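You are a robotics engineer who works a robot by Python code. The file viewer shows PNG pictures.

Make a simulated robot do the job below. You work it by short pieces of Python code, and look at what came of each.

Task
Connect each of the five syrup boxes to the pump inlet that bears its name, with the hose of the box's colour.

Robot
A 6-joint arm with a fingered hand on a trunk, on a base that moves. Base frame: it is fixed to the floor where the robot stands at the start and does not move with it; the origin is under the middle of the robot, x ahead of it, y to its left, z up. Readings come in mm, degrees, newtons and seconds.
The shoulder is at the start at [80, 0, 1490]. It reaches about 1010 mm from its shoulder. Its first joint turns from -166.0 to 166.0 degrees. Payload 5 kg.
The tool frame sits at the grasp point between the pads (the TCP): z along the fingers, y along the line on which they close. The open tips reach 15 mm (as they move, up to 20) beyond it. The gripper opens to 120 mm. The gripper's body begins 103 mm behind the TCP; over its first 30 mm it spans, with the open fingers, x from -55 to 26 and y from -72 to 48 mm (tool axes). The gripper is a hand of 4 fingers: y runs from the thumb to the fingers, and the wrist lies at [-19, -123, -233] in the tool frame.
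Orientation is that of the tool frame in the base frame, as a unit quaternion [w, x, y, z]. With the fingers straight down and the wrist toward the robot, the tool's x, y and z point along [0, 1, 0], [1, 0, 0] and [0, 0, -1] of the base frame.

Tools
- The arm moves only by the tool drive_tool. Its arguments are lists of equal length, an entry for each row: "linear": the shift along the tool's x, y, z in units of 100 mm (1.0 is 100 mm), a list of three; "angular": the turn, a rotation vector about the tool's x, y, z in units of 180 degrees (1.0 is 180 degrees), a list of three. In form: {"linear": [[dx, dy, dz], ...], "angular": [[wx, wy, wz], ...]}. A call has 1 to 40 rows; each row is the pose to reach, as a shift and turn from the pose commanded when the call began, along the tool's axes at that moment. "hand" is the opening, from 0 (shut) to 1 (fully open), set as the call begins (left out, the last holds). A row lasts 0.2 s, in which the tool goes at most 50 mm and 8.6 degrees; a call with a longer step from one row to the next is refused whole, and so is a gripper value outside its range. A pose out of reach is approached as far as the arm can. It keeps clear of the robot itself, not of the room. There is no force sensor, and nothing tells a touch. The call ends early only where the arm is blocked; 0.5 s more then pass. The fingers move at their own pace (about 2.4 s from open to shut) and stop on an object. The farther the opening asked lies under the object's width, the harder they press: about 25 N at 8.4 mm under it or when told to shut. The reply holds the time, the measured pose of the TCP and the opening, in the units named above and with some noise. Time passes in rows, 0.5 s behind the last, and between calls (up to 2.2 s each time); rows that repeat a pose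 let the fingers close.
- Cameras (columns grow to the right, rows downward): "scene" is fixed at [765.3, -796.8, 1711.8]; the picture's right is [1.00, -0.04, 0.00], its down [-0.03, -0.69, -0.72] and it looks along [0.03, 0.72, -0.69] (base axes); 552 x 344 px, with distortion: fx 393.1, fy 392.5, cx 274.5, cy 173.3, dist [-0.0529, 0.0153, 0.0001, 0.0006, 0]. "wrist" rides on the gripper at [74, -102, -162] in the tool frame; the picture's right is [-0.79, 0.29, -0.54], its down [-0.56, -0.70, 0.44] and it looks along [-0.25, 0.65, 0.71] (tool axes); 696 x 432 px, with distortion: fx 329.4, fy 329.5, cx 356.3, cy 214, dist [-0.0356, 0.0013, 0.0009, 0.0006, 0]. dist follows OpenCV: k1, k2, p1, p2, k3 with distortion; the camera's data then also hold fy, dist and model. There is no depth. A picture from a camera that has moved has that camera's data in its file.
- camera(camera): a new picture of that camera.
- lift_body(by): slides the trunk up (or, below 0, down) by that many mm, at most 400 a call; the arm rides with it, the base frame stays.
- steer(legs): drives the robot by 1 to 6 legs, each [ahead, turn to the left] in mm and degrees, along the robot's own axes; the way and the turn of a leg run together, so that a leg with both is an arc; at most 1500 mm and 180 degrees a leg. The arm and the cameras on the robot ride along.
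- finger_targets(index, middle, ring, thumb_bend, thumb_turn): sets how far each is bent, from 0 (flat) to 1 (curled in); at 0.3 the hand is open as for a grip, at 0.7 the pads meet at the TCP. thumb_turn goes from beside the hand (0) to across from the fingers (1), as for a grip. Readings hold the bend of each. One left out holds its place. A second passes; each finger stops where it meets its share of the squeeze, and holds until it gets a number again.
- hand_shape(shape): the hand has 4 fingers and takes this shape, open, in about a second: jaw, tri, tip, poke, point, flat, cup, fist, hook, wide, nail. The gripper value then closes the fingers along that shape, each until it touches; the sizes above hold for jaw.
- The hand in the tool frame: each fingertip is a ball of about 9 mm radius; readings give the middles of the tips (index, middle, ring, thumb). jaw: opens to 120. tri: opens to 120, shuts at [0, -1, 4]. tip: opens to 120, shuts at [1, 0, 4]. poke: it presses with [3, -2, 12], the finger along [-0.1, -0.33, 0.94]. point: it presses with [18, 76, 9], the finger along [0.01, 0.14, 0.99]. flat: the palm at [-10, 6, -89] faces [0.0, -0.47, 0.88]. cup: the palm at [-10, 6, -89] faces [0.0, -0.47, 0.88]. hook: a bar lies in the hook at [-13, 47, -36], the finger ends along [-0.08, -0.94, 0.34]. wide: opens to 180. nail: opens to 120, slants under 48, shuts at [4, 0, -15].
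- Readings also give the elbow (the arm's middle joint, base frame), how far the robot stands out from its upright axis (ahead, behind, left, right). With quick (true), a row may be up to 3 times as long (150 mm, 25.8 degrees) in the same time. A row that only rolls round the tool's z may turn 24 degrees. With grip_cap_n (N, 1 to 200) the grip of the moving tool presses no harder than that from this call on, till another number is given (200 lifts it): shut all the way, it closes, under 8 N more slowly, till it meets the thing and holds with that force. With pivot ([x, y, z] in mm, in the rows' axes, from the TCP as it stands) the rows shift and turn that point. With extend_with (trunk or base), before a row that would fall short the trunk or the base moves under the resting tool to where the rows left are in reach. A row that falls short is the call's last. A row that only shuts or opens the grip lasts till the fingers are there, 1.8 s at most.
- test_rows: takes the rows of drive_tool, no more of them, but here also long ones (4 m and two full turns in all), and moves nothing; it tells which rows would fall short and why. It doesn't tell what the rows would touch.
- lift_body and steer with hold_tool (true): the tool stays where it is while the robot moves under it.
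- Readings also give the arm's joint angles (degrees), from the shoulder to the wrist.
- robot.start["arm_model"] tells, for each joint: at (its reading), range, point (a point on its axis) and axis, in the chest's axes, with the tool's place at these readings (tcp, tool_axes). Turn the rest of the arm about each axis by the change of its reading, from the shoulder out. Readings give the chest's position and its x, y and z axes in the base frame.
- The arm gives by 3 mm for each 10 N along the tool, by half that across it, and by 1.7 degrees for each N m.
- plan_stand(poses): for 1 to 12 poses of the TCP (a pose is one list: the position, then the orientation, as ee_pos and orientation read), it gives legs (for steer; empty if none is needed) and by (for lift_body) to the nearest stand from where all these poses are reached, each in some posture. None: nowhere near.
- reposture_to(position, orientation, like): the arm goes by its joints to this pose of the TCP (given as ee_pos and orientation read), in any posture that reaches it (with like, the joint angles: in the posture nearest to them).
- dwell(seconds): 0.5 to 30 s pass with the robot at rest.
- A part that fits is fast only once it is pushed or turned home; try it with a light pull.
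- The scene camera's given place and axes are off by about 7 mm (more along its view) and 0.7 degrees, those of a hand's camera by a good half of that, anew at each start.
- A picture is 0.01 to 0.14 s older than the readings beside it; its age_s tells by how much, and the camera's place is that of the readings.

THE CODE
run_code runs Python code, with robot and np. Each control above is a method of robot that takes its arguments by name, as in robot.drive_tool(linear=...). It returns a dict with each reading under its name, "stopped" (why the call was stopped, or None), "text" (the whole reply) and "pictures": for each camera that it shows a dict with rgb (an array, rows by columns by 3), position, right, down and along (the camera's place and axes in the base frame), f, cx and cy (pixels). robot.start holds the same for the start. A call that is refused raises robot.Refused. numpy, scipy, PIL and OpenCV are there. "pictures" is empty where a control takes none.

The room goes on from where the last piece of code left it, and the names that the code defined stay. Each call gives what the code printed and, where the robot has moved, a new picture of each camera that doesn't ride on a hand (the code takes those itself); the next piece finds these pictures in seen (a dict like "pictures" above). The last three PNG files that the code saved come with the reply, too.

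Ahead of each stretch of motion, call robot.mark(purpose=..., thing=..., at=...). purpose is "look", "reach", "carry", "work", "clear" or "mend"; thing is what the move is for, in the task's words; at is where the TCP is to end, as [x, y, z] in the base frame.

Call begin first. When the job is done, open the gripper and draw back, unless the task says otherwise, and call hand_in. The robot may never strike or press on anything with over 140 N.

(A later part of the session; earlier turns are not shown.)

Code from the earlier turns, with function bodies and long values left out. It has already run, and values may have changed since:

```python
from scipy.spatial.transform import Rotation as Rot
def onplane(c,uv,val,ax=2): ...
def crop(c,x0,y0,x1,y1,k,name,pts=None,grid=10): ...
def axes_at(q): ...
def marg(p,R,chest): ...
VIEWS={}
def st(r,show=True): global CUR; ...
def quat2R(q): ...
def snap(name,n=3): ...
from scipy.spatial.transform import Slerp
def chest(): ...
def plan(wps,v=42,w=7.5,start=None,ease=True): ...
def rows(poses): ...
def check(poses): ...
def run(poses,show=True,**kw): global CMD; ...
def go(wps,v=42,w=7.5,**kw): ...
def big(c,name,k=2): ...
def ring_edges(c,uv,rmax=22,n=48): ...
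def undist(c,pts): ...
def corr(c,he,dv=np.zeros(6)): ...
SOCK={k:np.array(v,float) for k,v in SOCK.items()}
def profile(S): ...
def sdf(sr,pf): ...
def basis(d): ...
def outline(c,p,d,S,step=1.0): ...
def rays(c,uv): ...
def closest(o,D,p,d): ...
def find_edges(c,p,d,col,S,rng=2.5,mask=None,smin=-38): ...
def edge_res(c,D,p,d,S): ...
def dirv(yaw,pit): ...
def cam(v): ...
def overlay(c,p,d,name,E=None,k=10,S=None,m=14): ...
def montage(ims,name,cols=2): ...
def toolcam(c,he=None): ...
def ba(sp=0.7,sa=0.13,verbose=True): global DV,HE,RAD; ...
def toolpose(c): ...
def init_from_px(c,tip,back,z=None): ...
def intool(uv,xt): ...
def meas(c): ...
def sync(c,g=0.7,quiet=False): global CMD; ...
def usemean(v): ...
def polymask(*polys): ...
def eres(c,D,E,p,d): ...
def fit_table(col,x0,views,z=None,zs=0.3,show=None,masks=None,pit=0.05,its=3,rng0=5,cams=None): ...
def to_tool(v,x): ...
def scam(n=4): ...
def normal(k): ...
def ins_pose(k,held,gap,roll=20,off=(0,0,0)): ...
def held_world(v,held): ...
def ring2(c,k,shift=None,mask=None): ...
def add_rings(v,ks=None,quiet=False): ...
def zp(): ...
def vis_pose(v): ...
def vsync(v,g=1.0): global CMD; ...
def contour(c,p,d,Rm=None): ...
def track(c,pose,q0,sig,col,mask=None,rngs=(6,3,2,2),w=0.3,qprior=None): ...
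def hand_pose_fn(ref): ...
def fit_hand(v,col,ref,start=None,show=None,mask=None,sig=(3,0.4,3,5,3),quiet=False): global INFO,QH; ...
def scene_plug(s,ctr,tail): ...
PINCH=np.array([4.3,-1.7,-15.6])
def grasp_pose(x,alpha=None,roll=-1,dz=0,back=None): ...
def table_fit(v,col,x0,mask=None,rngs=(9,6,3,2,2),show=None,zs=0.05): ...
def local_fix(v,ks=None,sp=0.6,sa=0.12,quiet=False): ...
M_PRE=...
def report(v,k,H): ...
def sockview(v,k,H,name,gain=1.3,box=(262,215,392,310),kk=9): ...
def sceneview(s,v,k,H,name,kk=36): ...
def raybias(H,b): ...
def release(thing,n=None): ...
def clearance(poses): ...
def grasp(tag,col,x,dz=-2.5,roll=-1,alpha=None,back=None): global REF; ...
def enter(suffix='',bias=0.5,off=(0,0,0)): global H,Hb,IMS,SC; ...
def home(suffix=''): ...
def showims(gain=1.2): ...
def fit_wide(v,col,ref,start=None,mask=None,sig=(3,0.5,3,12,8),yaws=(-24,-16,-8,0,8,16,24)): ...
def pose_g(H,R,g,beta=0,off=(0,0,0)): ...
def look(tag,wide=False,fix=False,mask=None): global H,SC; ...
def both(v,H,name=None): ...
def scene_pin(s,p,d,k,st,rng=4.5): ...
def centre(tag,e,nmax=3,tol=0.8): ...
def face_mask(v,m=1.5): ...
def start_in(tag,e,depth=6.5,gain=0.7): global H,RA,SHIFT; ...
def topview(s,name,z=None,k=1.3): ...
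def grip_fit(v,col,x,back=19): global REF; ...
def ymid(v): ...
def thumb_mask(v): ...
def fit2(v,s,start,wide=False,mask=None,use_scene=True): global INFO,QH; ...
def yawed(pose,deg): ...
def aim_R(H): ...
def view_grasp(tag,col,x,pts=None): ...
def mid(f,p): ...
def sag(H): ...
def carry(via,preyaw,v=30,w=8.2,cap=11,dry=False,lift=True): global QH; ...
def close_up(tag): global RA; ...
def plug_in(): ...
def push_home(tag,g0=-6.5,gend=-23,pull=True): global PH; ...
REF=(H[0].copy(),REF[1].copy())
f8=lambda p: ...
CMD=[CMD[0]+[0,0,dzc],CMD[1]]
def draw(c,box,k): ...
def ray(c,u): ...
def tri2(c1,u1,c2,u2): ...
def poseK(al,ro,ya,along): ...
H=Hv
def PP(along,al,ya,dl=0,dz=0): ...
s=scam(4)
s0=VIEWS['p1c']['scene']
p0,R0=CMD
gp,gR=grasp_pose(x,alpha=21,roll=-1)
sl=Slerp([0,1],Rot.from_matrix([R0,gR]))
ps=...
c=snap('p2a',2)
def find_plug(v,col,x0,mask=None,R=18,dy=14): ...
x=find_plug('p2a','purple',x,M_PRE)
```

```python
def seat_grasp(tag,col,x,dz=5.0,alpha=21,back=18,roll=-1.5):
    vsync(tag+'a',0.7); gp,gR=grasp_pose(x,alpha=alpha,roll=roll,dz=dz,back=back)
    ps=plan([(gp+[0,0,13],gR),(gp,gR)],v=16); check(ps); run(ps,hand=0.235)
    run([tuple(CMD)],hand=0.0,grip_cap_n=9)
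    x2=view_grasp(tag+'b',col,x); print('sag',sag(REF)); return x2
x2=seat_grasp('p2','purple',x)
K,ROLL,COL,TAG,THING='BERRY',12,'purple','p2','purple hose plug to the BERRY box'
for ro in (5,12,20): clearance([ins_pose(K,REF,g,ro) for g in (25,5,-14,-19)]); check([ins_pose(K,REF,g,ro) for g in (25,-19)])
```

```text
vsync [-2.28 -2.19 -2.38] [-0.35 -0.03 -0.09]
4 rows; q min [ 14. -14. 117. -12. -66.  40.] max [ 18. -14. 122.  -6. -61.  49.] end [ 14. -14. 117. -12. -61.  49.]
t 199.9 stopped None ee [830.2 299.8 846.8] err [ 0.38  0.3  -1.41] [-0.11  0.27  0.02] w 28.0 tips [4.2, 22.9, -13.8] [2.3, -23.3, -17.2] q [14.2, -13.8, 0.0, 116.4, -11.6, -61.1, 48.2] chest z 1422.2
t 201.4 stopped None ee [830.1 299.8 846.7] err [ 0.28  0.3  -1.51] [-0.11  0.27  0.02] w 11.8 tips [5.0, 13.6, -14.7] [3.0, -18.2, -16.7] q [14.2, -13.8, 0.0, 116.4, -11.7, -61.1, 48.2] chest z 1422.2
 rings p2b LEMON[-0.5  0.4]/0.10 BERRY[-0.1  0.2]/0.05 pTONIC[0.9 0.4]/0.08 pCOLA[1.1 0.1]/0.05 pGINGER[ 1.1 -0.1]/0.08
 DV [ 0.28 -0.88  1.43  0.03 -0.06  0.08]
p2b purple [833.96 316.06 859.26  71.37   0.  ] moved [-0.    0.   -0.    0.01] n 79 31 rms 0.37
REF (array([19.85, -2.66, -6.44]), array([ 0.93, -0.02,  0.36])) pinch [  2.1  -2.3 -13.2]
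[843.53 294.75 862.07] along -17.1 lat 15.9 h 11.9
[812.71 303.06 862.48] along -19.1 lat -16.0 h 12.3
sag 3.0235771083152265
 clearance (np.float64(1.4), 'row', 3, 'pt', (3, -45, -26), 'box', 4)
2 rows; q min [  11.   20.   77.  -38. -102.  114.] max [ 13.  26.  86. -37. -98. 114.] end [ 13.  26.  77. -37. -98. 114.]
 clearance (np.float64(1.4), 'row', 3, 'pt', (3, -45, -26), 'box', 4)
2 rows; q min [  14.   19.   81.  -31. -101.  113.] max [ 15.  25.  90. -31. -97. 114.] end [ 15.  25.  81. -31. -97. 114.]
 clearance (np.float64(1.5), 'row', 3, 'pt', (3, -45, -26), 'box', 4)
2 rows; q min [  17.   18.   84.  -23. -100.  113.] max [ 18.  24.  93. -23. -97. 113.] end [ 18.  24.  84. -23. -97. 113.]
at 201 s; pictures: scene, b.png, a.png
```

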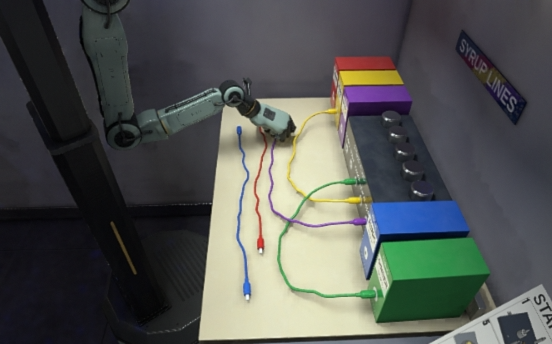

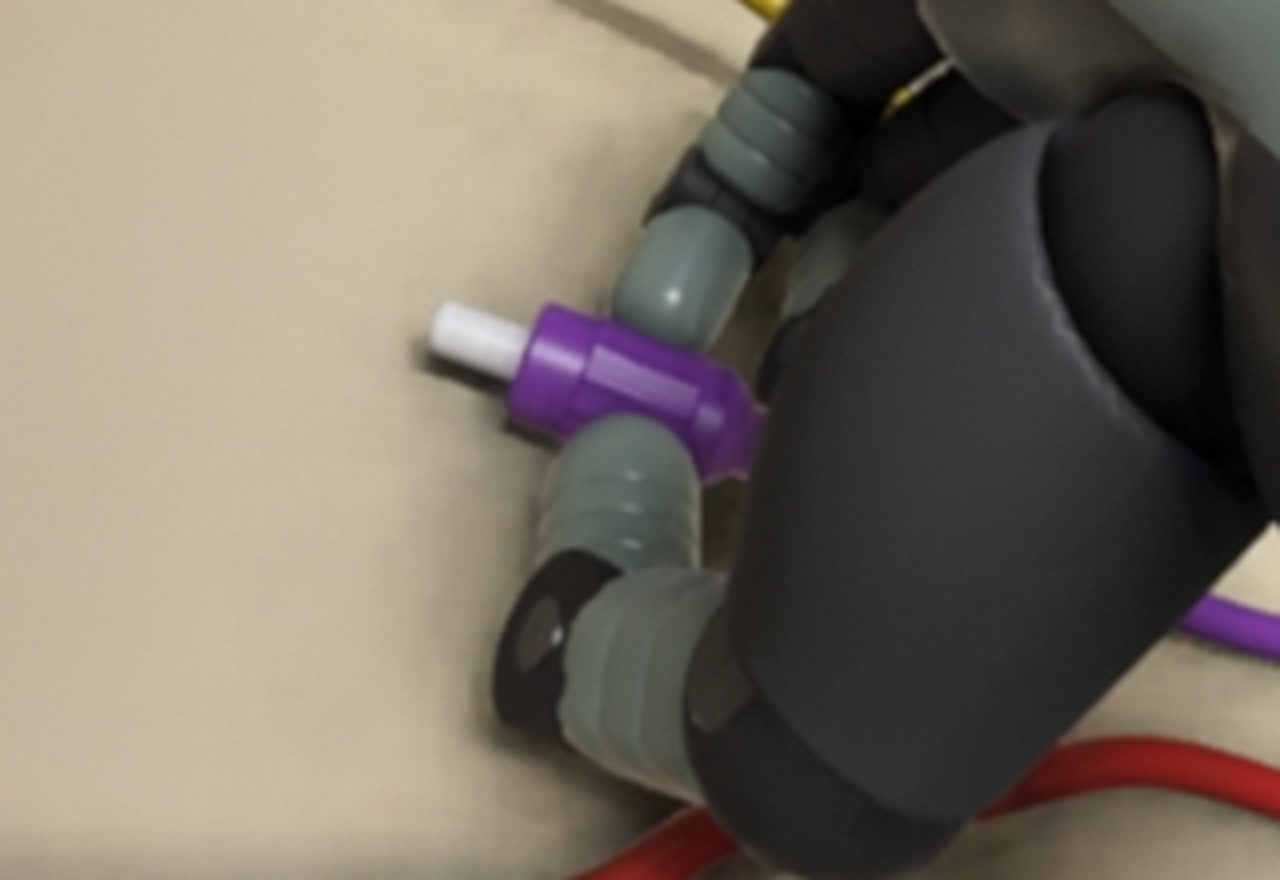

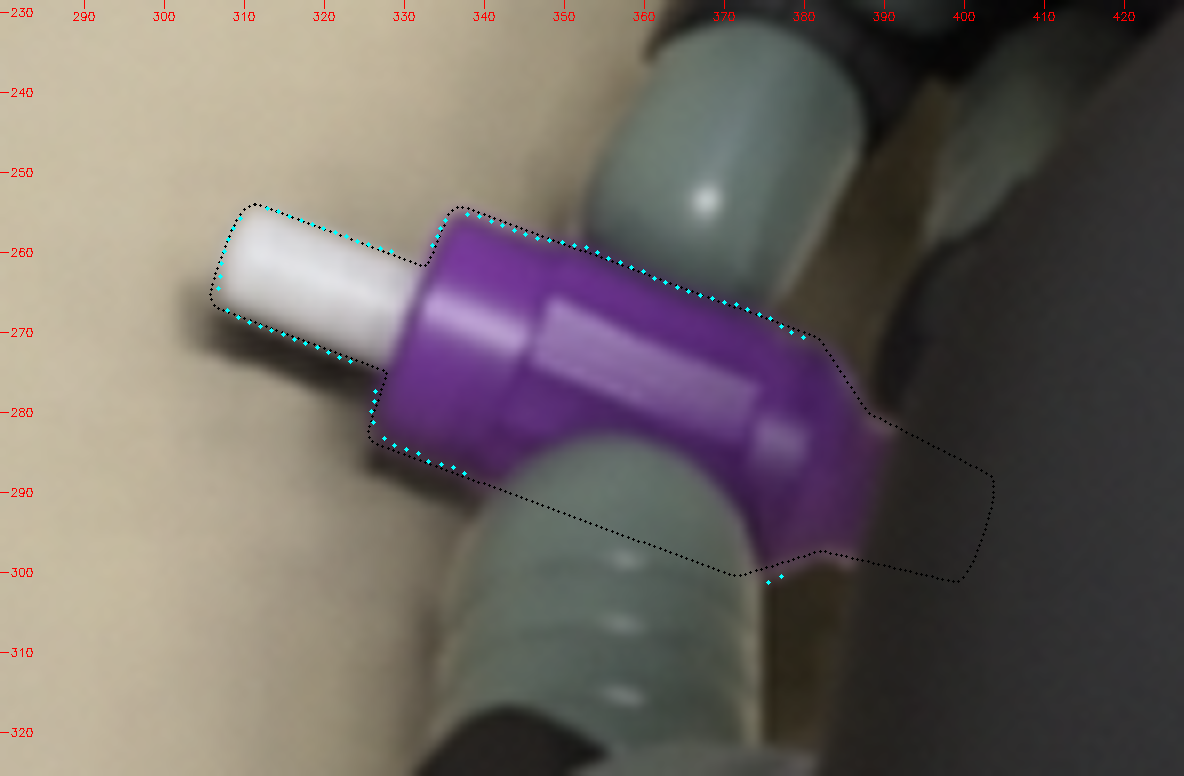

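```python
def push_home(tag,g0=-6.5,gend=-22.5,cap=24):
    global PH
    n=normal(K); a=np.cross([0,0,1],n); p0,R0=CMD; RN=Rot.from_euler('z',-3,degrees=True).as_matrix()@ins_pose(K,REF,0,ROLL)[1]; sl=Slerp([0,1],Rot.from_matrix([R0,RN])); Pm=H[0]-((H[0]-PINCH)@H[1])*H[1]
    p,d=held_world(list(VIEWS)[-1],H); off=(p+14*d-np.linalg.norm(H[0]+14*H[1]-Pm)*d)-SOCK[K]; off-=(off@n)*n
    W0=p0+R0@Pm-0.6*off; print(' pinch off',off,'cmd off',W0-SOCK[K])
    def PH(g,f=1,dl=0,dz=0):
        R=sl(f).as_matrix(); return W0+(g0-g)*n+dl*a+[0,0,dz]-R@Pm,R
    ps=[PH(*t) for t in ((g0-2,.25,0,0),(g0-4.5,.5,.3,.3),(g0-7.5,.75,.8,.3),(-17,1,1.5,.5),(-20,1,1.5,1),(gend,1,1.2,.5))]
    r=run(ps,grip_cap_n=cap); print(' trunk',r['chest axes'][2]); flush_view(tag+'f')
def flush_view(v,name='a.png'):
    snap(v,1); usemean(v); sockview(v,K,REF,name,gain=1.6,box=(285,225,400,315),kk=8)
def pull_check(tag):
    r=run([PH(-18,1,.8,.4),PH(-13.5,1,.4,.3),PH(-9,1,0,.3)],grip_cap_n=5); print(' trunk',r['chest axes'][2]); flush_view(tag+'g')
vsync('p2b',0.7)
p0,R0=CMD; pe,Re=yawed(ins_pose(K,REF,42,ROLL),-6); print(pe)
via=[mid(0.15,[838,296,892]),mid(0.6,[890,272,915])]
ps=carry(via,-6,dry=True); t=robot.test_rows(**rows(ps))['text']; print(t[:100])
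if 'every row is in reach' in t and carry(via,-6): ok=plug_in()
```

```text
vsync [ 1.45  0.25 -1.97] [-0.05  0.19 -0.01]
[964.73 248.22 891.26]
14 rows; q min [   7.  -14.   88.  -33. -104.   48.] max [ 14.  21. 122. -12. -62. 119.] end [  13.   21.   88.  -32. -104.  119.]
 clearance (np.float64(41.2), 'row', 10, 'pt', (3, -45, -26), 'box', 4)
every row is in reach
fingertips at the last pose, as now bent (base frame): [[979.0, 232.0, 904.0],
14 rows; q min [   7.  -14.   88.  -33. -104.   48.] max [ 14.  21. 122. -12. -62. 119.] end [  13.   21.   88.  -32. -104.  119.]
 clearance (np.float64(41.2), 'row', 10, 'pt', (3, -45, -26), 'box', 4)
t 204.7 stopped None ee [980.2 247.2 891.5] err [-1.52 -0.76  0.24] [-0.24  0.01 -0.03] w 10.4 tips [6.0, 13.2, -14.9] [3.0, -18.2, -16.7] q [12.9, 20.5, 0.0, 87.6, -32.2, -103.6, 119.1] chest z 1422.2
 p2c n 77 rms 0.29 scene row 127.16 vs 128.91 contrast 77 -> q [ 0.86 -0.11  1.63 -3.61 -9.36]
 p2c tip rel socket (in,left,up) [-24.86  -2.4    3.99] yaw,pitch [-4.34  9.93]
vsync [-0.34 -0.32  0.42] [-0.2  -0.1  -0.02]
 sag 5.0
 plug yaw -4.4 pitch 9.9 hand turns 3.5 0
t 206.8 stopped None ee [1001.9  248.2  888.6] err [0.23 0.37 0.12] [ 0.37  0.12 -0.16] w 10.0 tips [6.7, 13.2, -14.3] [3.8, -17.4, -16.5] q [14.3, 22.3, 0.0, 84.4, -31.0, -99.9, 116.1] chest z 1422.2
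 p2d n 78 rms 0.46 scene row 127.74 vs 127.83 contrast 61 -> q [  1.2    0.07   3.03  -2.5  -10.18]
 p2d tip rel socket (in,left,up) [-4.28 -0.4  -0.2 ] yaw,pitch [-2.34 10.35]
t 209.1 stopped None ee [1009.3  246.9  894.2] err [-2.58 -0.03  0.31] [ 0.48  0.12 -0.14] w 10.4 tips [6.7, 13.2, -14.3] [3.1, -17.0, -17.1] q [14.7, 23.5, 0.0, 83.4, -31.0, -99.9, 115.7] chest z 1422.2
 p2e n 46 rms 0.64 scene row 0.00 vs 0.00 contrast 0 -> q [ 0.49  0.26  4.14 -6.38  0.36]
 p2e tip rel socket (in,left,up) [ 3.25  1.16 -1.06] yaw,pitch [3.6 1. ]
 slip 0.71 sd 1.66
NOT SURE
 scene px tip,socket [333.87 127.08] [340.93 127.48]
 scene px tip,socket [339.69 127.62] [340.93 127.48]
 scene px tip,socket [341.79 127.51] [340.93 127.48]
at 209 s; pictures: scene
```

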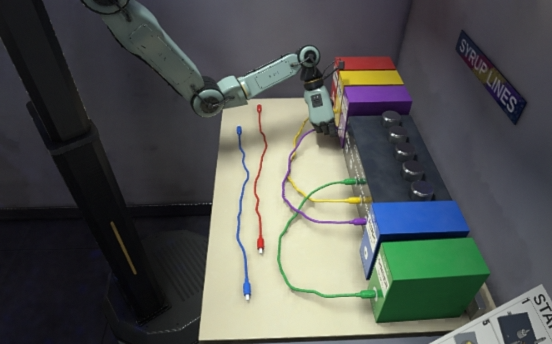

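```python
montage([sockview('p2d',K,hand_pose_fn(REF)(np.array([1.2,.07,3.03,-2.5,-10.18])),None,gain=1.5,box=(285,225,400,315),kk=7),sockview('p2e',K,H,None,gain=2.2,box=(285,225,400,315),kk=7)],'a.png')
```

```text
at 209 s; pictures: a.png
```

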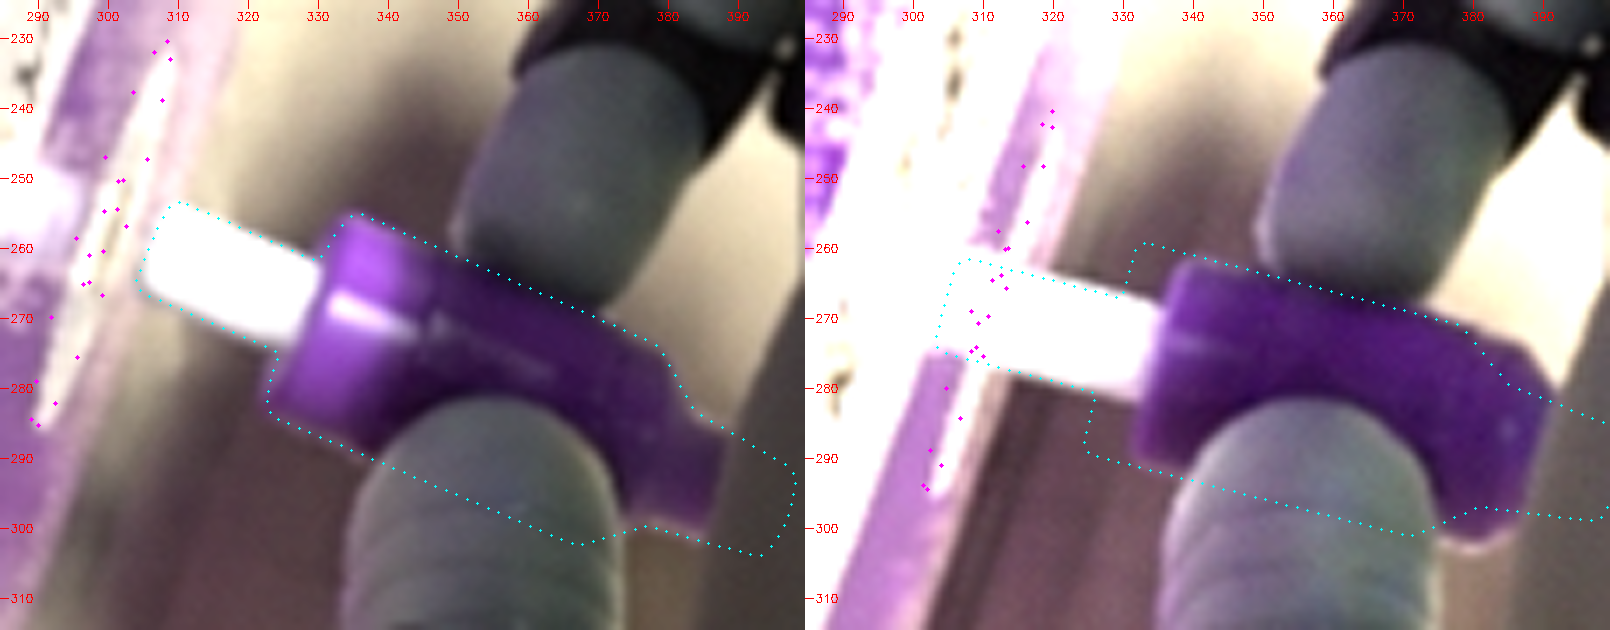

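```python
sc=VIEWS['p2e']['scene']
for us in (False,True):
    H=fit2('p2e',sc,np.array([-4,.26,4.1,-6.4,0.]),mask=face_mask('p2e'),use_scene=us); e=report('p2e',K,H); print(INFO['sd'],sag(H))
snap('p2e2',2); usemean('p2e2'); sc2=scam(2); VIEWS['p2e2']['scene']=sc2
H=fit2('p2e2',sc2,QH,mask=face_mask('p2e2')); e=report('p2e2',K,H); print(sag(H))
montage([sockview('p2e2',K,H,None,gain=1.0,box=(290,235,350,300),kk=12),both('p2e2',H)[1]],'a.png')
```

```text
p2e n 63 rms 0.40 scene row 0.00 vs 0.00 contrast 0 -> q [-2.93  0.39  4.43 -6.82 -0.23]
 p2e tip rel socket (in,left,up) [-0.19  1.01 -1.12] yaw,pitch [3.91 1.67]
[0.45 0.56 0.97 1.82 2.78] 7.3929915213321635
 p2e n 63 rms 0.40 scene row 127.46 vs 127.65 contrast 47 -> q [-2.94  0.29  4.24 -7.21 -0.89]
 p2e tip rel socket (in,left,up) [-0.22  1.18 -0.58] yaw,pitch [4.14 2.38]
[0.45 0.56 0.97 1.82 2.78] 7.228040510589163
 p2e2 n 63 rms 0.56 scene row 127.48 vs 127.57 contrast 48 -> q [-2.96  0.38  4.38 -7.3  -1.43]
 p2e2 tip rel socket (in,left,up) [-0.25  1.11 -0.5 ] yaw,pitch [4.12 2.93]
7.39360814009787
 scene px tip,socket [340.79 127.4 ] [340.93 127.48]
at 209 s; pictures: a.png
```

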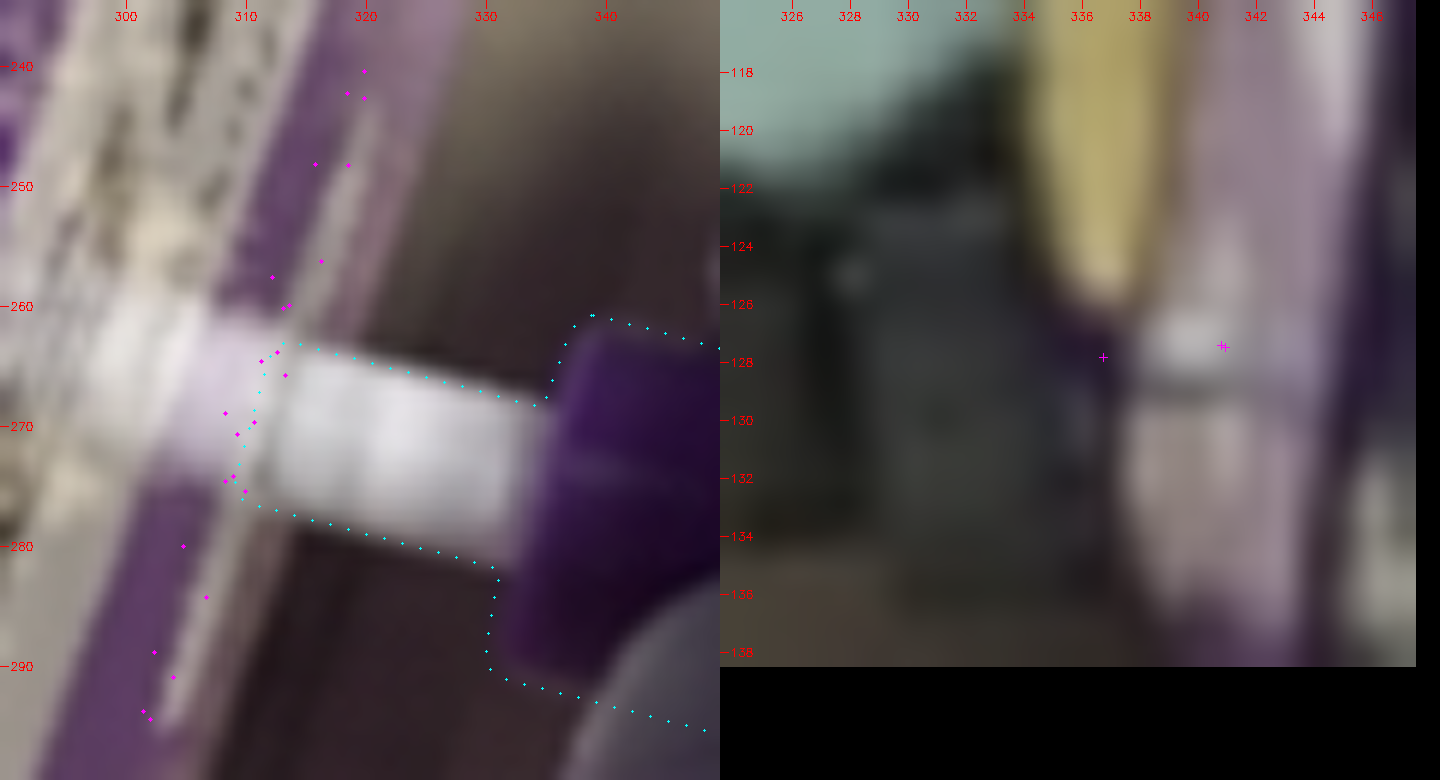

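```python
n=normal(K); a=np.cross([0,0,1],n); p0,R0=CMD
robot.mark(purpose='mend',thing=THING,at=(p0+8*n).round().tolist())
run([(p0-4*n-0.3*a,R0),(p0-6.5*n-0.9*a+[0,0,0.3],R0)],grip_cap_n=11)
QH=QH+[1.5,0,0,0,0]; e=look('p2d2',mask=None); print(sag(H),INFO['sd'])
montage([sockview('p2d2',K,H,None,gain=1.0,box=(285,235,365,300),kk=11),both('p2d2',H)[1]],'a.png')
```

```text
t 210.1 stopped None ee [1005.6  246.8  894.6] err [0.23 0.66 0.41] [ 0.61  0.09 -0.13] w 10.0 tips [6.7, 13.2, -14.3] [3.7, -17.2, -16.7] q [14.6, 22.8, 0.0, 84.5, -31.0, -100.3, 115.6] chest z 1421.9
 p2d2 n 72 rms 0.56 scene row 127.80 vs 127.48 contrast 55 -> q [-2.27  0.67  4.77 -3.03 -1.76]
 p2d2 tip rel socket (in,left,up) [-3.72 -0.68 -0.31] yaw,pitch [-0.03  2.35]
7.860037830188054 [0.39 0.56 0.95 1.8  2.75]
 scene px tip,socket [339.86 127.69] [340.93 127.48]
at 211 s; pictures: scene, a.png
```

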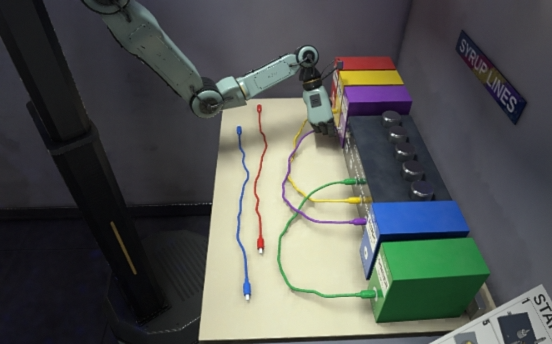

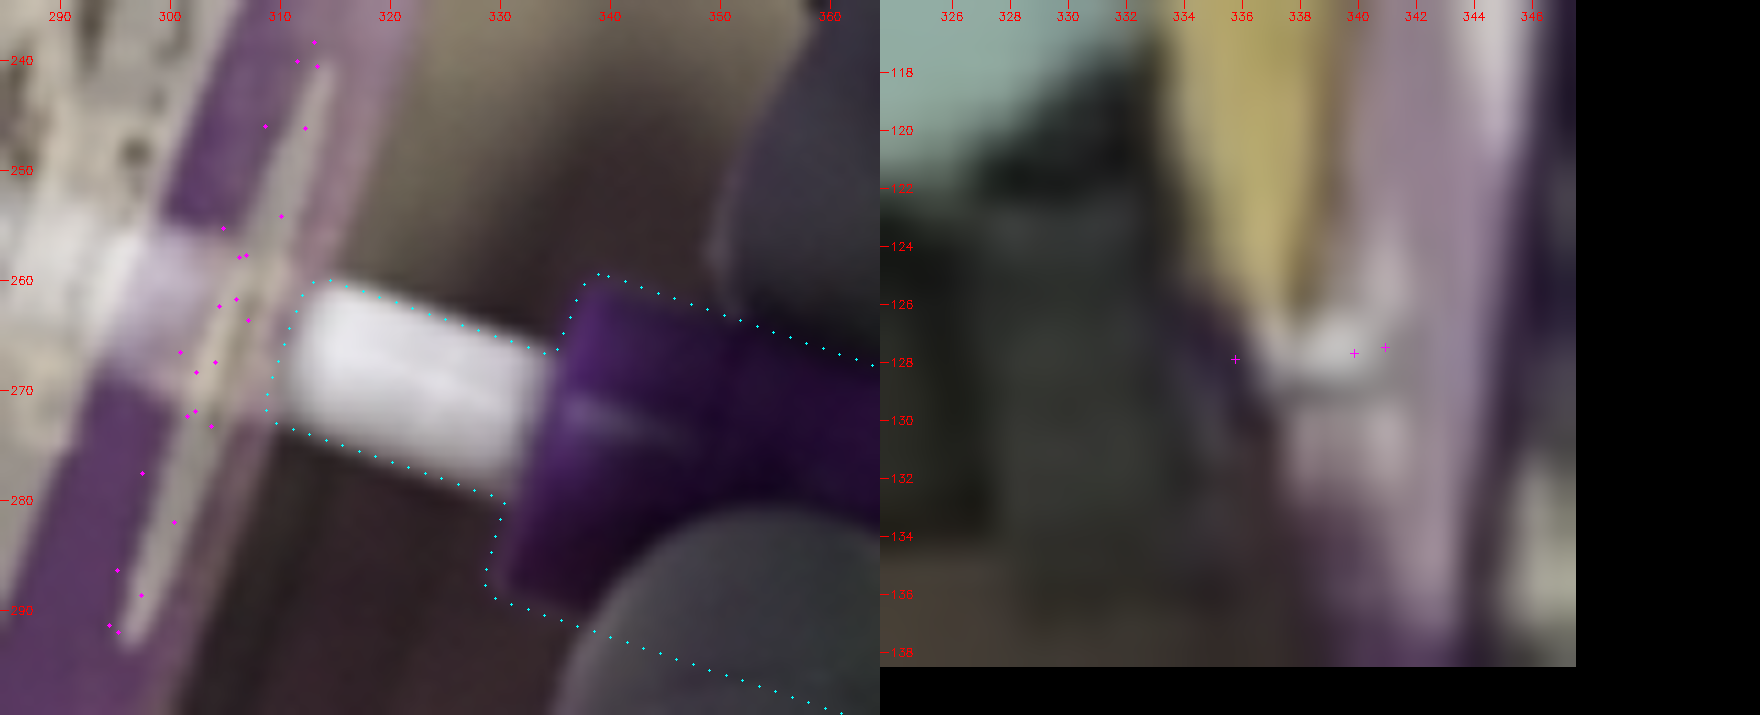

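```python
def enter(tag,e,lat,depth=6.5,cap=15,rad=0.9):
    "lat=(left,up) correction; circles lightly while the tip passes the rim"
    global H
    n=normal(K); a=np.cross([0,0,1],n); z=np.array([0,0,1.]); p0,R0=CMD; base=pose_g(H,R0,-e[0])[0]; shift=p0-base+lat[0]*a+lat[1]*z; q1=QH.copy(); ps=[]
    for g,b,u,w in ((1.5,0,0,0),(-0.6,0,0,0),(-1.3,0,0,-rad),(-1.9,0,rad,0),(-2.5,0,0,rad),(-3.1,.15,-rad,0),(-4.8,.5,0,0),(-depth,.9,0,0)):
        p,R=pose_g(H,R0,g,b); ps.append((p+shift+u*a+w*z,R))
    robot.mark(purpose='work',thing=THING,at=(ps[-1][0]+8*n).round().tolist())
    r=run(ps,grip_cap_n=cap); print(' trunk',r['chest axes'][2]); snap(tag,1); usemean(tag); VIEWS[tag]['scene']=scam(1)
    d=R0@H[1]; dd=R0.T@(0.1*d+0.9*n); p_,d0=REF; ey=np.array([0,1.,0])-d0[1]*d0; ey/=np.linalg.norm(ey); st=QH.copy(); st[3:]=np.degrees([dd@ey/(dd@d0),dd@np.cross(d0,ey)/(dd@d0)])
    best=None
    for sl_ in (0,-2,-4):
        Hh=fit2(tag,None,st+[sl_,0,0,0,0],mask=face_mask(tag),use_scene=False); sc=INFO['n']/(0.5+INFO['rms'])
        if best is None or sc>best[0]: best=(sc,QH.copy())
    H=fit2(tag,None,best[1],mask=face_mask(tag),use_scene=False); e=report(tag,K,H); print(' slip',round(q1[0]-QH[0],2),'sd',INFO['sd'][0].round(2))
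    sockview(tag,K,H,'b.png',gain=1.3,box=(285,225,400,315),kk=8)
    return e,bool(e[0]>3 and INFO['sd'][0]<1 and INFO['n']>40)
e,ok=enter('p2e3',e,(0.9,0.0))
if ok: push_home('p2')
```

```text
t 213.2 stopped None ee [1015.7  246.7  894.4] err [ 0.13 -0.22 -0.93] [ 0.46 -0.   -0.04] w 7.7 tips [5.9, 12.2, -14.5] [4.0, -18.0, -15.7] q [14.9, 24.1, 0.0, 82.4, -30.9, -99.5, 115.7] chest z 1421.9
 trunk [0.0, 0.0, 1.0]
 p2e3 n 45 rms 0.42 scene row 0.00 vs 0.00 contrast 0 -> q [-1.56  0.08  5.14 -1.96  0.21]
 p2e3 n 45 rms 0.44 scene row 0.00 vs 0.00 contrast 0 -> q [-1.62  0.08  5.11 -2.23 -0.06]
 p2e3 n 36 rms 0.57 scene row 0.00 vs 0.00 contrast 0 -> q [-6.27  0.11  5.14 -2.22  0.22]
 p2e3 n 45 rms 0.40 scene row 0.00 vs 0.00 contrast 0 -> q [-1.55 -0.16  4.75 -1.95  0.08]
 p2e3 tip rel socket (in,left,up) [ 7.15 -0.39 -0.9 ] yaw,pitch [-0.71  0.39]
 slip -0.72 sd 0.46
 pinch off [-0.   -0.02 -1.11] cmd off [-22.8    0.85   0.1 ]
t 215.0 stopped None ee [1026.2  248.5  895.7] err [-5.37  0.6  -0.78] [ 0.14  0.16 -0.01] w 6.4 tips [4.6, 13.1, -13.2] [1.2, -16.4, -17.0] q [15.2, 26.3, 0.0, 79.1, -30.9, -98.9, 116.3] chest z 1422.9
 trunk [-0.0022, -0.0002, 1.0]
at 215 s; pictures: scene, b.png, a.png
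```

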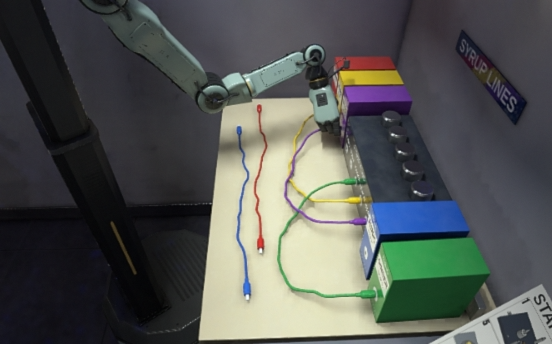

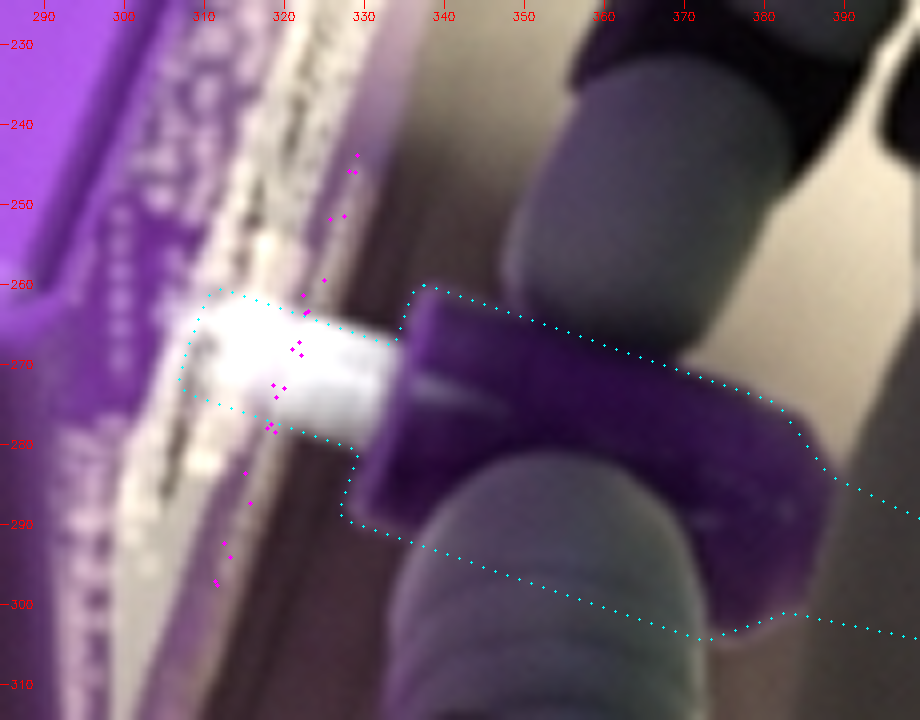

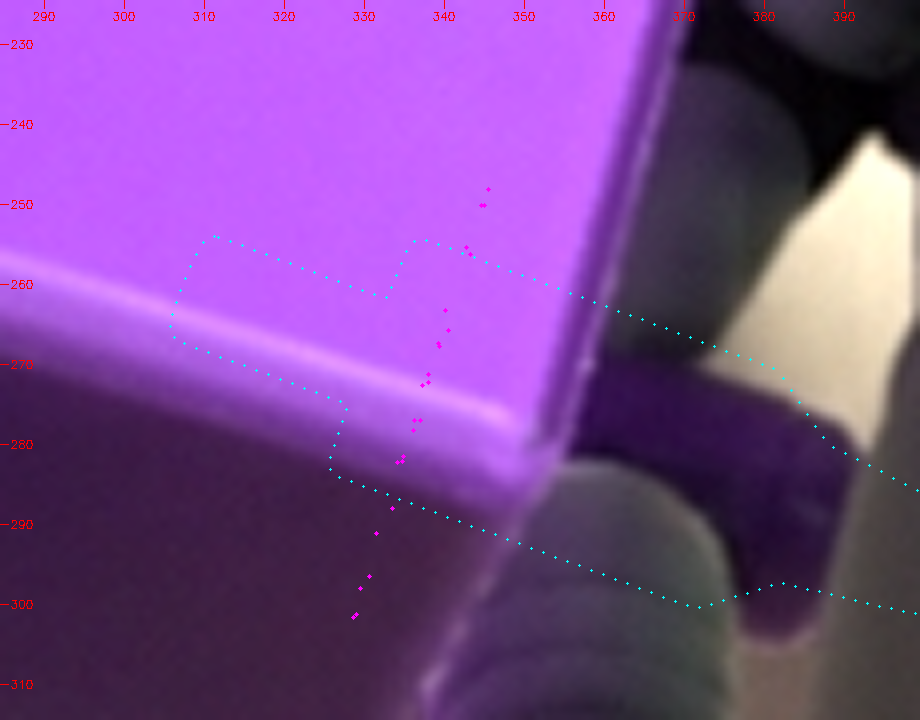

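```python
pull_check('p2')
```

```text
t 216.1 stopped None ee [1023.1  246.8  896.7] err [ 5.05 -0.11  0.42] [ 0.15 -0.07 -0.15] w 7.6 tips [4.8, 12.2, -14.0] [5.8, -18.0, -14.8] q [15.0, 25.2, 0.0, 81.2, -31.0, -99.4, 116.1] chest z 1423.3
 trunk [0.001, -0.0003, 1.0]
at 216 s; pictures: scene, a.png
```

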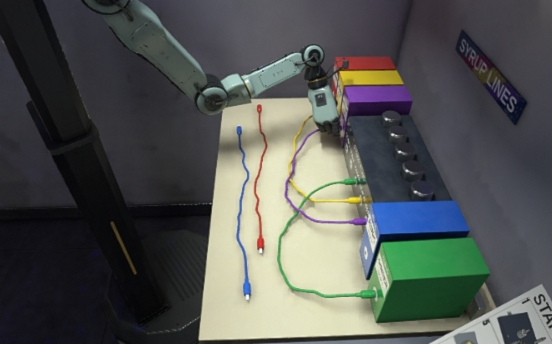

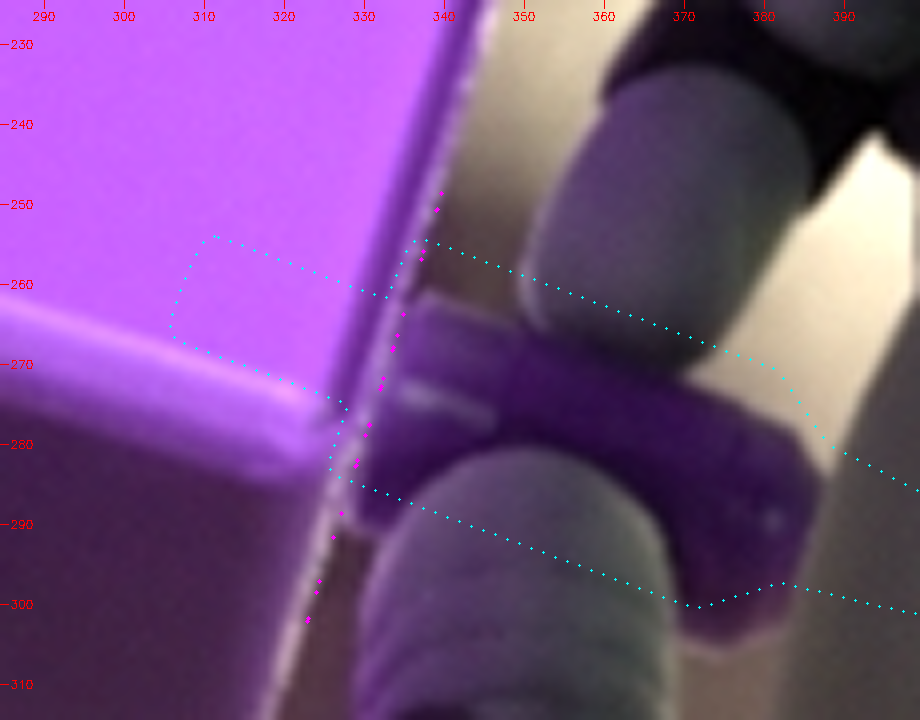

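```python
def release(thing,back=3):
    p0,R0=CMD; n=normal('LEMON'); robot.mark(purpose='clear',thing=thing,at=(p0-20*n+[0,0,40]).round().tolist())
    p1=p0+back*n
    return run([(p1,R0),(p1,R0),(p1+[-1,0,1],R0),(p1+[-6,0,12],R0),(p1+[-23,0,38],R0)],hand=0.255,grip_cap_n=25)
r=release('purple hose plug')
s=scam(4); crop(s,230,95,290,150,14,'a.png',grid=5); topview(s,'b.png')
x=np.array([760,460,zp(),90,0.]); gp,gR=grasp_pose(x,alpha=21,roll=-1.5); p0,R0=CMD; sl=Slerp([0,1],Rot.from_matrix([R0,gR]))
ps=plan([(np.array([925,285,965.]),sl(.3).as_matrix()),(np.array([800,400,935.]),sl(.8).as_matrix()),(gp+[0,0,38],gR)],v=46,w=8.3)
q=check(ps); clearance(ps); print(robot.test_rows(**rows(ps+[(gp,gR)]))['text'][:400]); check([(gp,gR)])
```

```text
t 217.6 stopped None ee [998.6 246.2 933.9] err [ 0.55 -0.66 -0.38] [ 0.25  0.02 -0.01] w 31.3 tips [4.5, 25.7, -13.4] [2.5, -25.8, -15.8] q [14.3, 23.4, 0.0, 90.4, -32.0, -106.2, 112.7] chest z 1422.2
13 rows; q min [  -6.  -11.   95.  -32. -106.   48.] max [ 13.  21. 126. -12. -67. 108.] end [ -6. -11. 120. -12. -67.  48.]
 clearance (np.float64(42.1), 'row', 0, 'pt', (5, 51, -37), 'box', 2)
every row is in reach
fingertips at the last pose, as now bent (base frame): [[787.0, 441.0, 859.0], [756.0, 412.0, 892.0], [753.0, 388.0, 894.0], [736.0, 439.0, 860.0]]
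1 rows; q min [ -6. -12. 115. -12. -61.  49.] max [ -6. -12. 115. -12. -61.  49.] end [ -6. -12. 115. -12. -61.  49.]
at 218 s; pictures: scene, a.png, b.png
```

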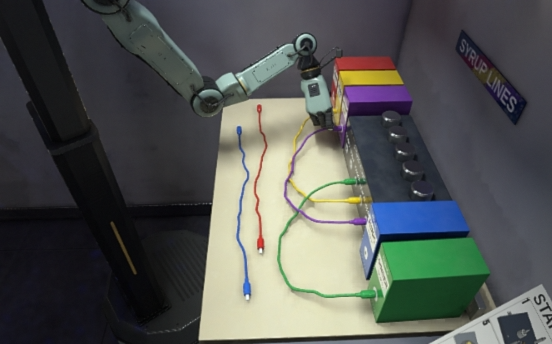

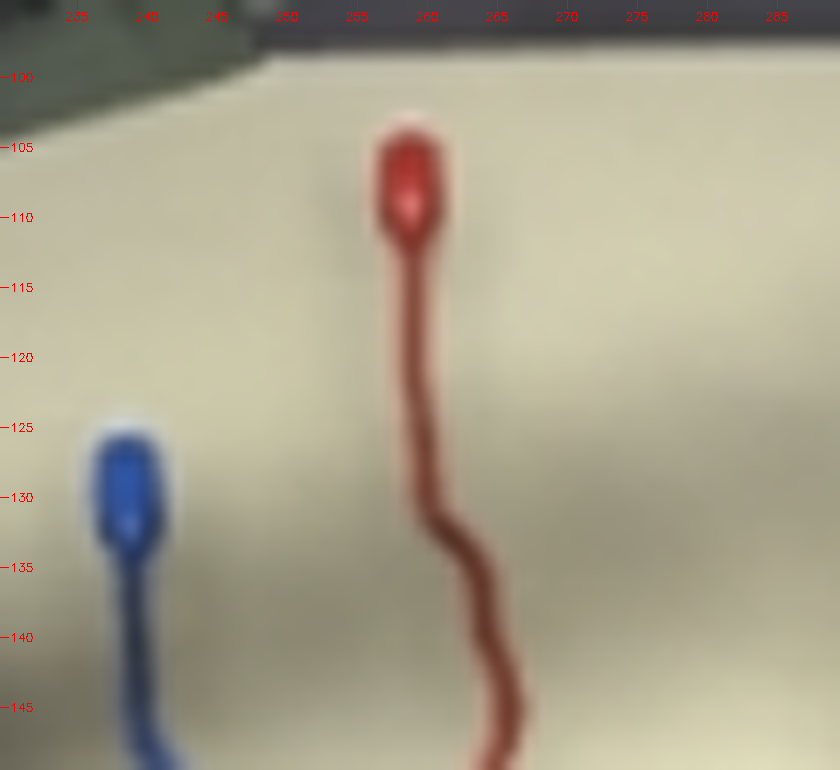

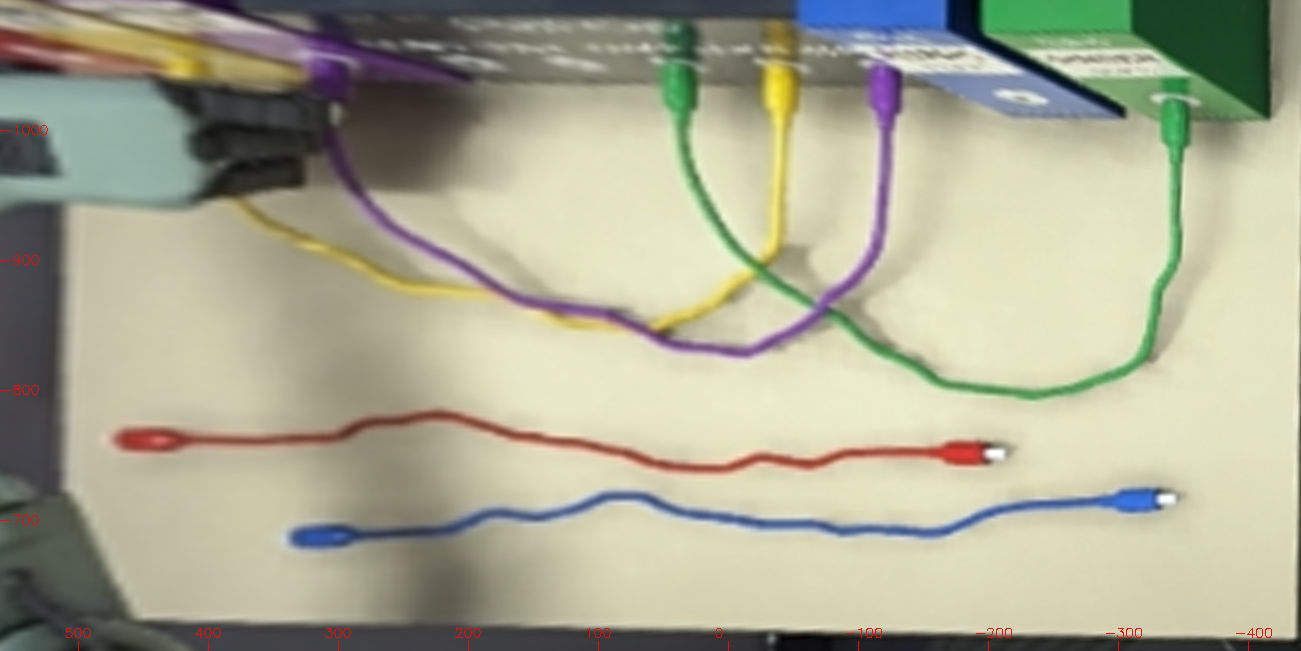

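```python
x=scene_plug(s,(258.8,107.3),(259,116)); print(x)
gp,gR=grasp_pose(x,alpha=21,roll=-1.5); sl=Slerp([0,1],Rot.from_matrix([R0,gR]))
ps=plan([(np.array([925,285,965.]),sl(.3).as_matrix()),(np.array([800,400,935.]),sl(.8).as_matrix()),(gp+[0,0,40],gR)],v=46,w=8.3); check(ps); clearance(ps)
robot.mark(purpose='reach',thing='red hose plug',at=gp.round().tolist())
r=run(ps,hand=0.255,grip_cap_n=25)
c=snap('r1a',2); local_fix('r1a'); big(c,'c.png')
x=find_plug('r1a','red',x,M_PRE,R=9)
```

```text
[761.96 460.07 859.26  89.53   0.  ]
13 rows; q min [  -6.  -11.   95.  -32. -106.   48.] max [ 13.  21. 126. -12. -68. 108.] end [ -6. -11. 120. -12. -68.  48.]
 clearance (np.float64(42.1), 'row', 0, 'pt', (5, 51, -37), 'box', 2)
t 220.7 stopped None ee [764.2 443.  884. ] err [0.26 0.37 0.79] [ 0.2  -0.04 -0.14] w 31.4 tips [4.5, 25.7, -13.4] [2.5, -25.8, -15.8] q [-6.5, -11.3, 0.0, 120.5, -12.0, -67.7, 48.5] chest z 1422.2
 rings r1a COLA[-0.4 -0.8]/0.05 LEMON[-0.5 -1.2]/0.14 (BERRY no 0.14 26)
 DV [ 0.11  0.35 -0.11 -0.07  0.01  0.12]
r1a red [761.11 461.18 859.26  89.26   0.  ] moved [-0.   -0.   -0.   -0.03] n 66 31 rms 0.25
at 221 s; pictures: scene, c.png, a.png
```

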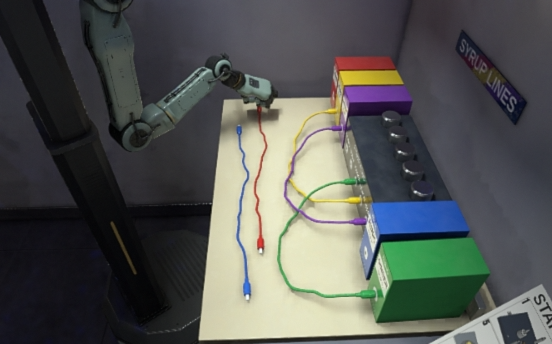

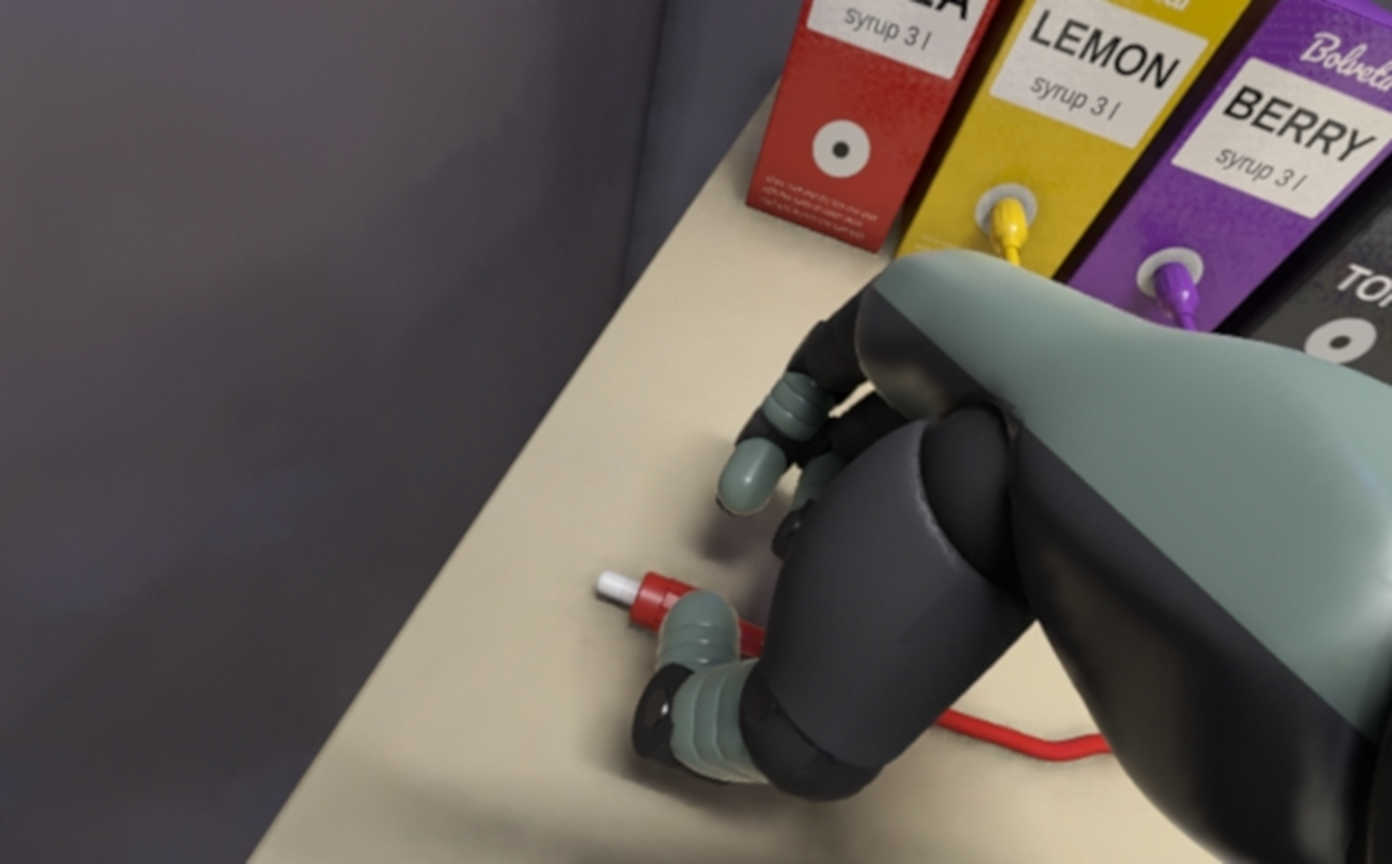

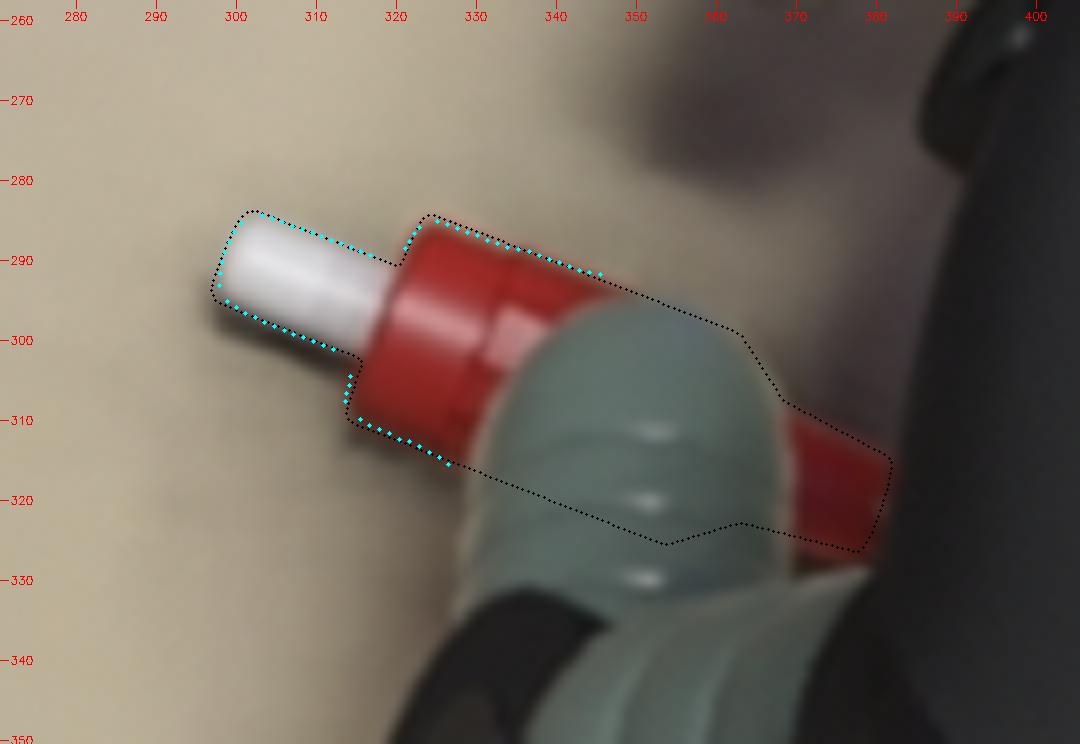

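```python
x2=seat_grasp('r1','red',x,dz=5.0,alpha=23,back=18.5)
K,ROLL,COL,TAG,THING='COLA',20,'red','r1','red hose plug to the COLA box'
for ro in (12,20,28): clearance([ins_pose(K,REF,g,ro) for g in (25,5,-14,-19)]); check([yawed(ins_pose(K,REF,g,ro),y) for g,y in ((42,-6),(25,-6),(-19,-3))])
```

```text
vsync [-0.18  0.36  0.81] [ 0.22  0.04 -0.23]
4 rows; q min [ -6. -13. 115. -12. -66.  49.] max [ -6. -12. 119. -11. -60.  50.] end [ -6. -13. 115. -11. -60.  50.]
t 221.9 stopped None ee [762.7 444.9 847.9] err [-0.32  0.11 -0.37] [0.01 0.1  0.29] w 28.9 tips [4.9, 22.1, -14.1] [3.2, -23.7, -15.9] q [-5.8, -12.7, 0.0, 115.1, -11.0, -59.7, 49.9] chest z 1422.2
t 223.6 stopped None ee [762.7 444.9 848. ] err [-0.32  0.11 -0.27] [0.01 0.1  0.29] w 10.2 tips [4.9, 11.7, -14.0] [3.2, -18.0, -17.0] q [-5.9, -12.8, 0.0, 115.2, -11.1, -59.7, 49.9] chest z 1422.2
 rings r1b COLA[-0.3 -0.2]/0.05 LEMON[-0.4 -0.2]/0.14 BERRY[-0.7 -0.6]/0.14
 DV [-0.19  0.32 -0.47 -0.01  0.03  0.09]
r1b red [758.85 461.02 859.26  92.07   0.  ] moved [-0.   -0.02 -0.    0.01] n 78 31 rms 0.41
REF (array([18.77, -3.97, -3.69]), array([ 0.92, -0.05,  0.39])) pinch [  1.3   -3.09 -11.11]
[774.23 444.06 863.72] along -17.5 lat 14.8 h 13.5
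[744.46 441.62 865.04] along -18.9 lat -15.1 h 14.8
sag 5.302667814555308
 clearance (np.float64(-2.6), 'row', 3, 'pt', (3, -45, -26), 'box', 4)
3 rows; q min [  -6.   35.   49.  -32. -105.  140.] max [ -2.  43.  64. -32. -96. 143.] end [ -2.  43.  49. -32. -96. 140.]
 clearance (np.float64(-2.5), 'row', 3, 'pt', (3, -45, -26), 'box', 4)
3 rows; q min [  -4.   31.   59.  -26. -103.  139.] max [ -0.  38.  72. -26. -95. 142.] end [ -0.  38.  59. -26. -95. 139.]
 clearance (np.float64(-2.5), 'row', 3, 'pt', (3, -45, -26), 'box', 4)
3 rows; q min [  -1.   28.   66.  -20. -101.  138.] max [  2.  35.  78. -19. -94. 143.] end [  2.  35.  66. -19. -94. 138.]
at 224 s; pictures: scene, b.png, a.png
```

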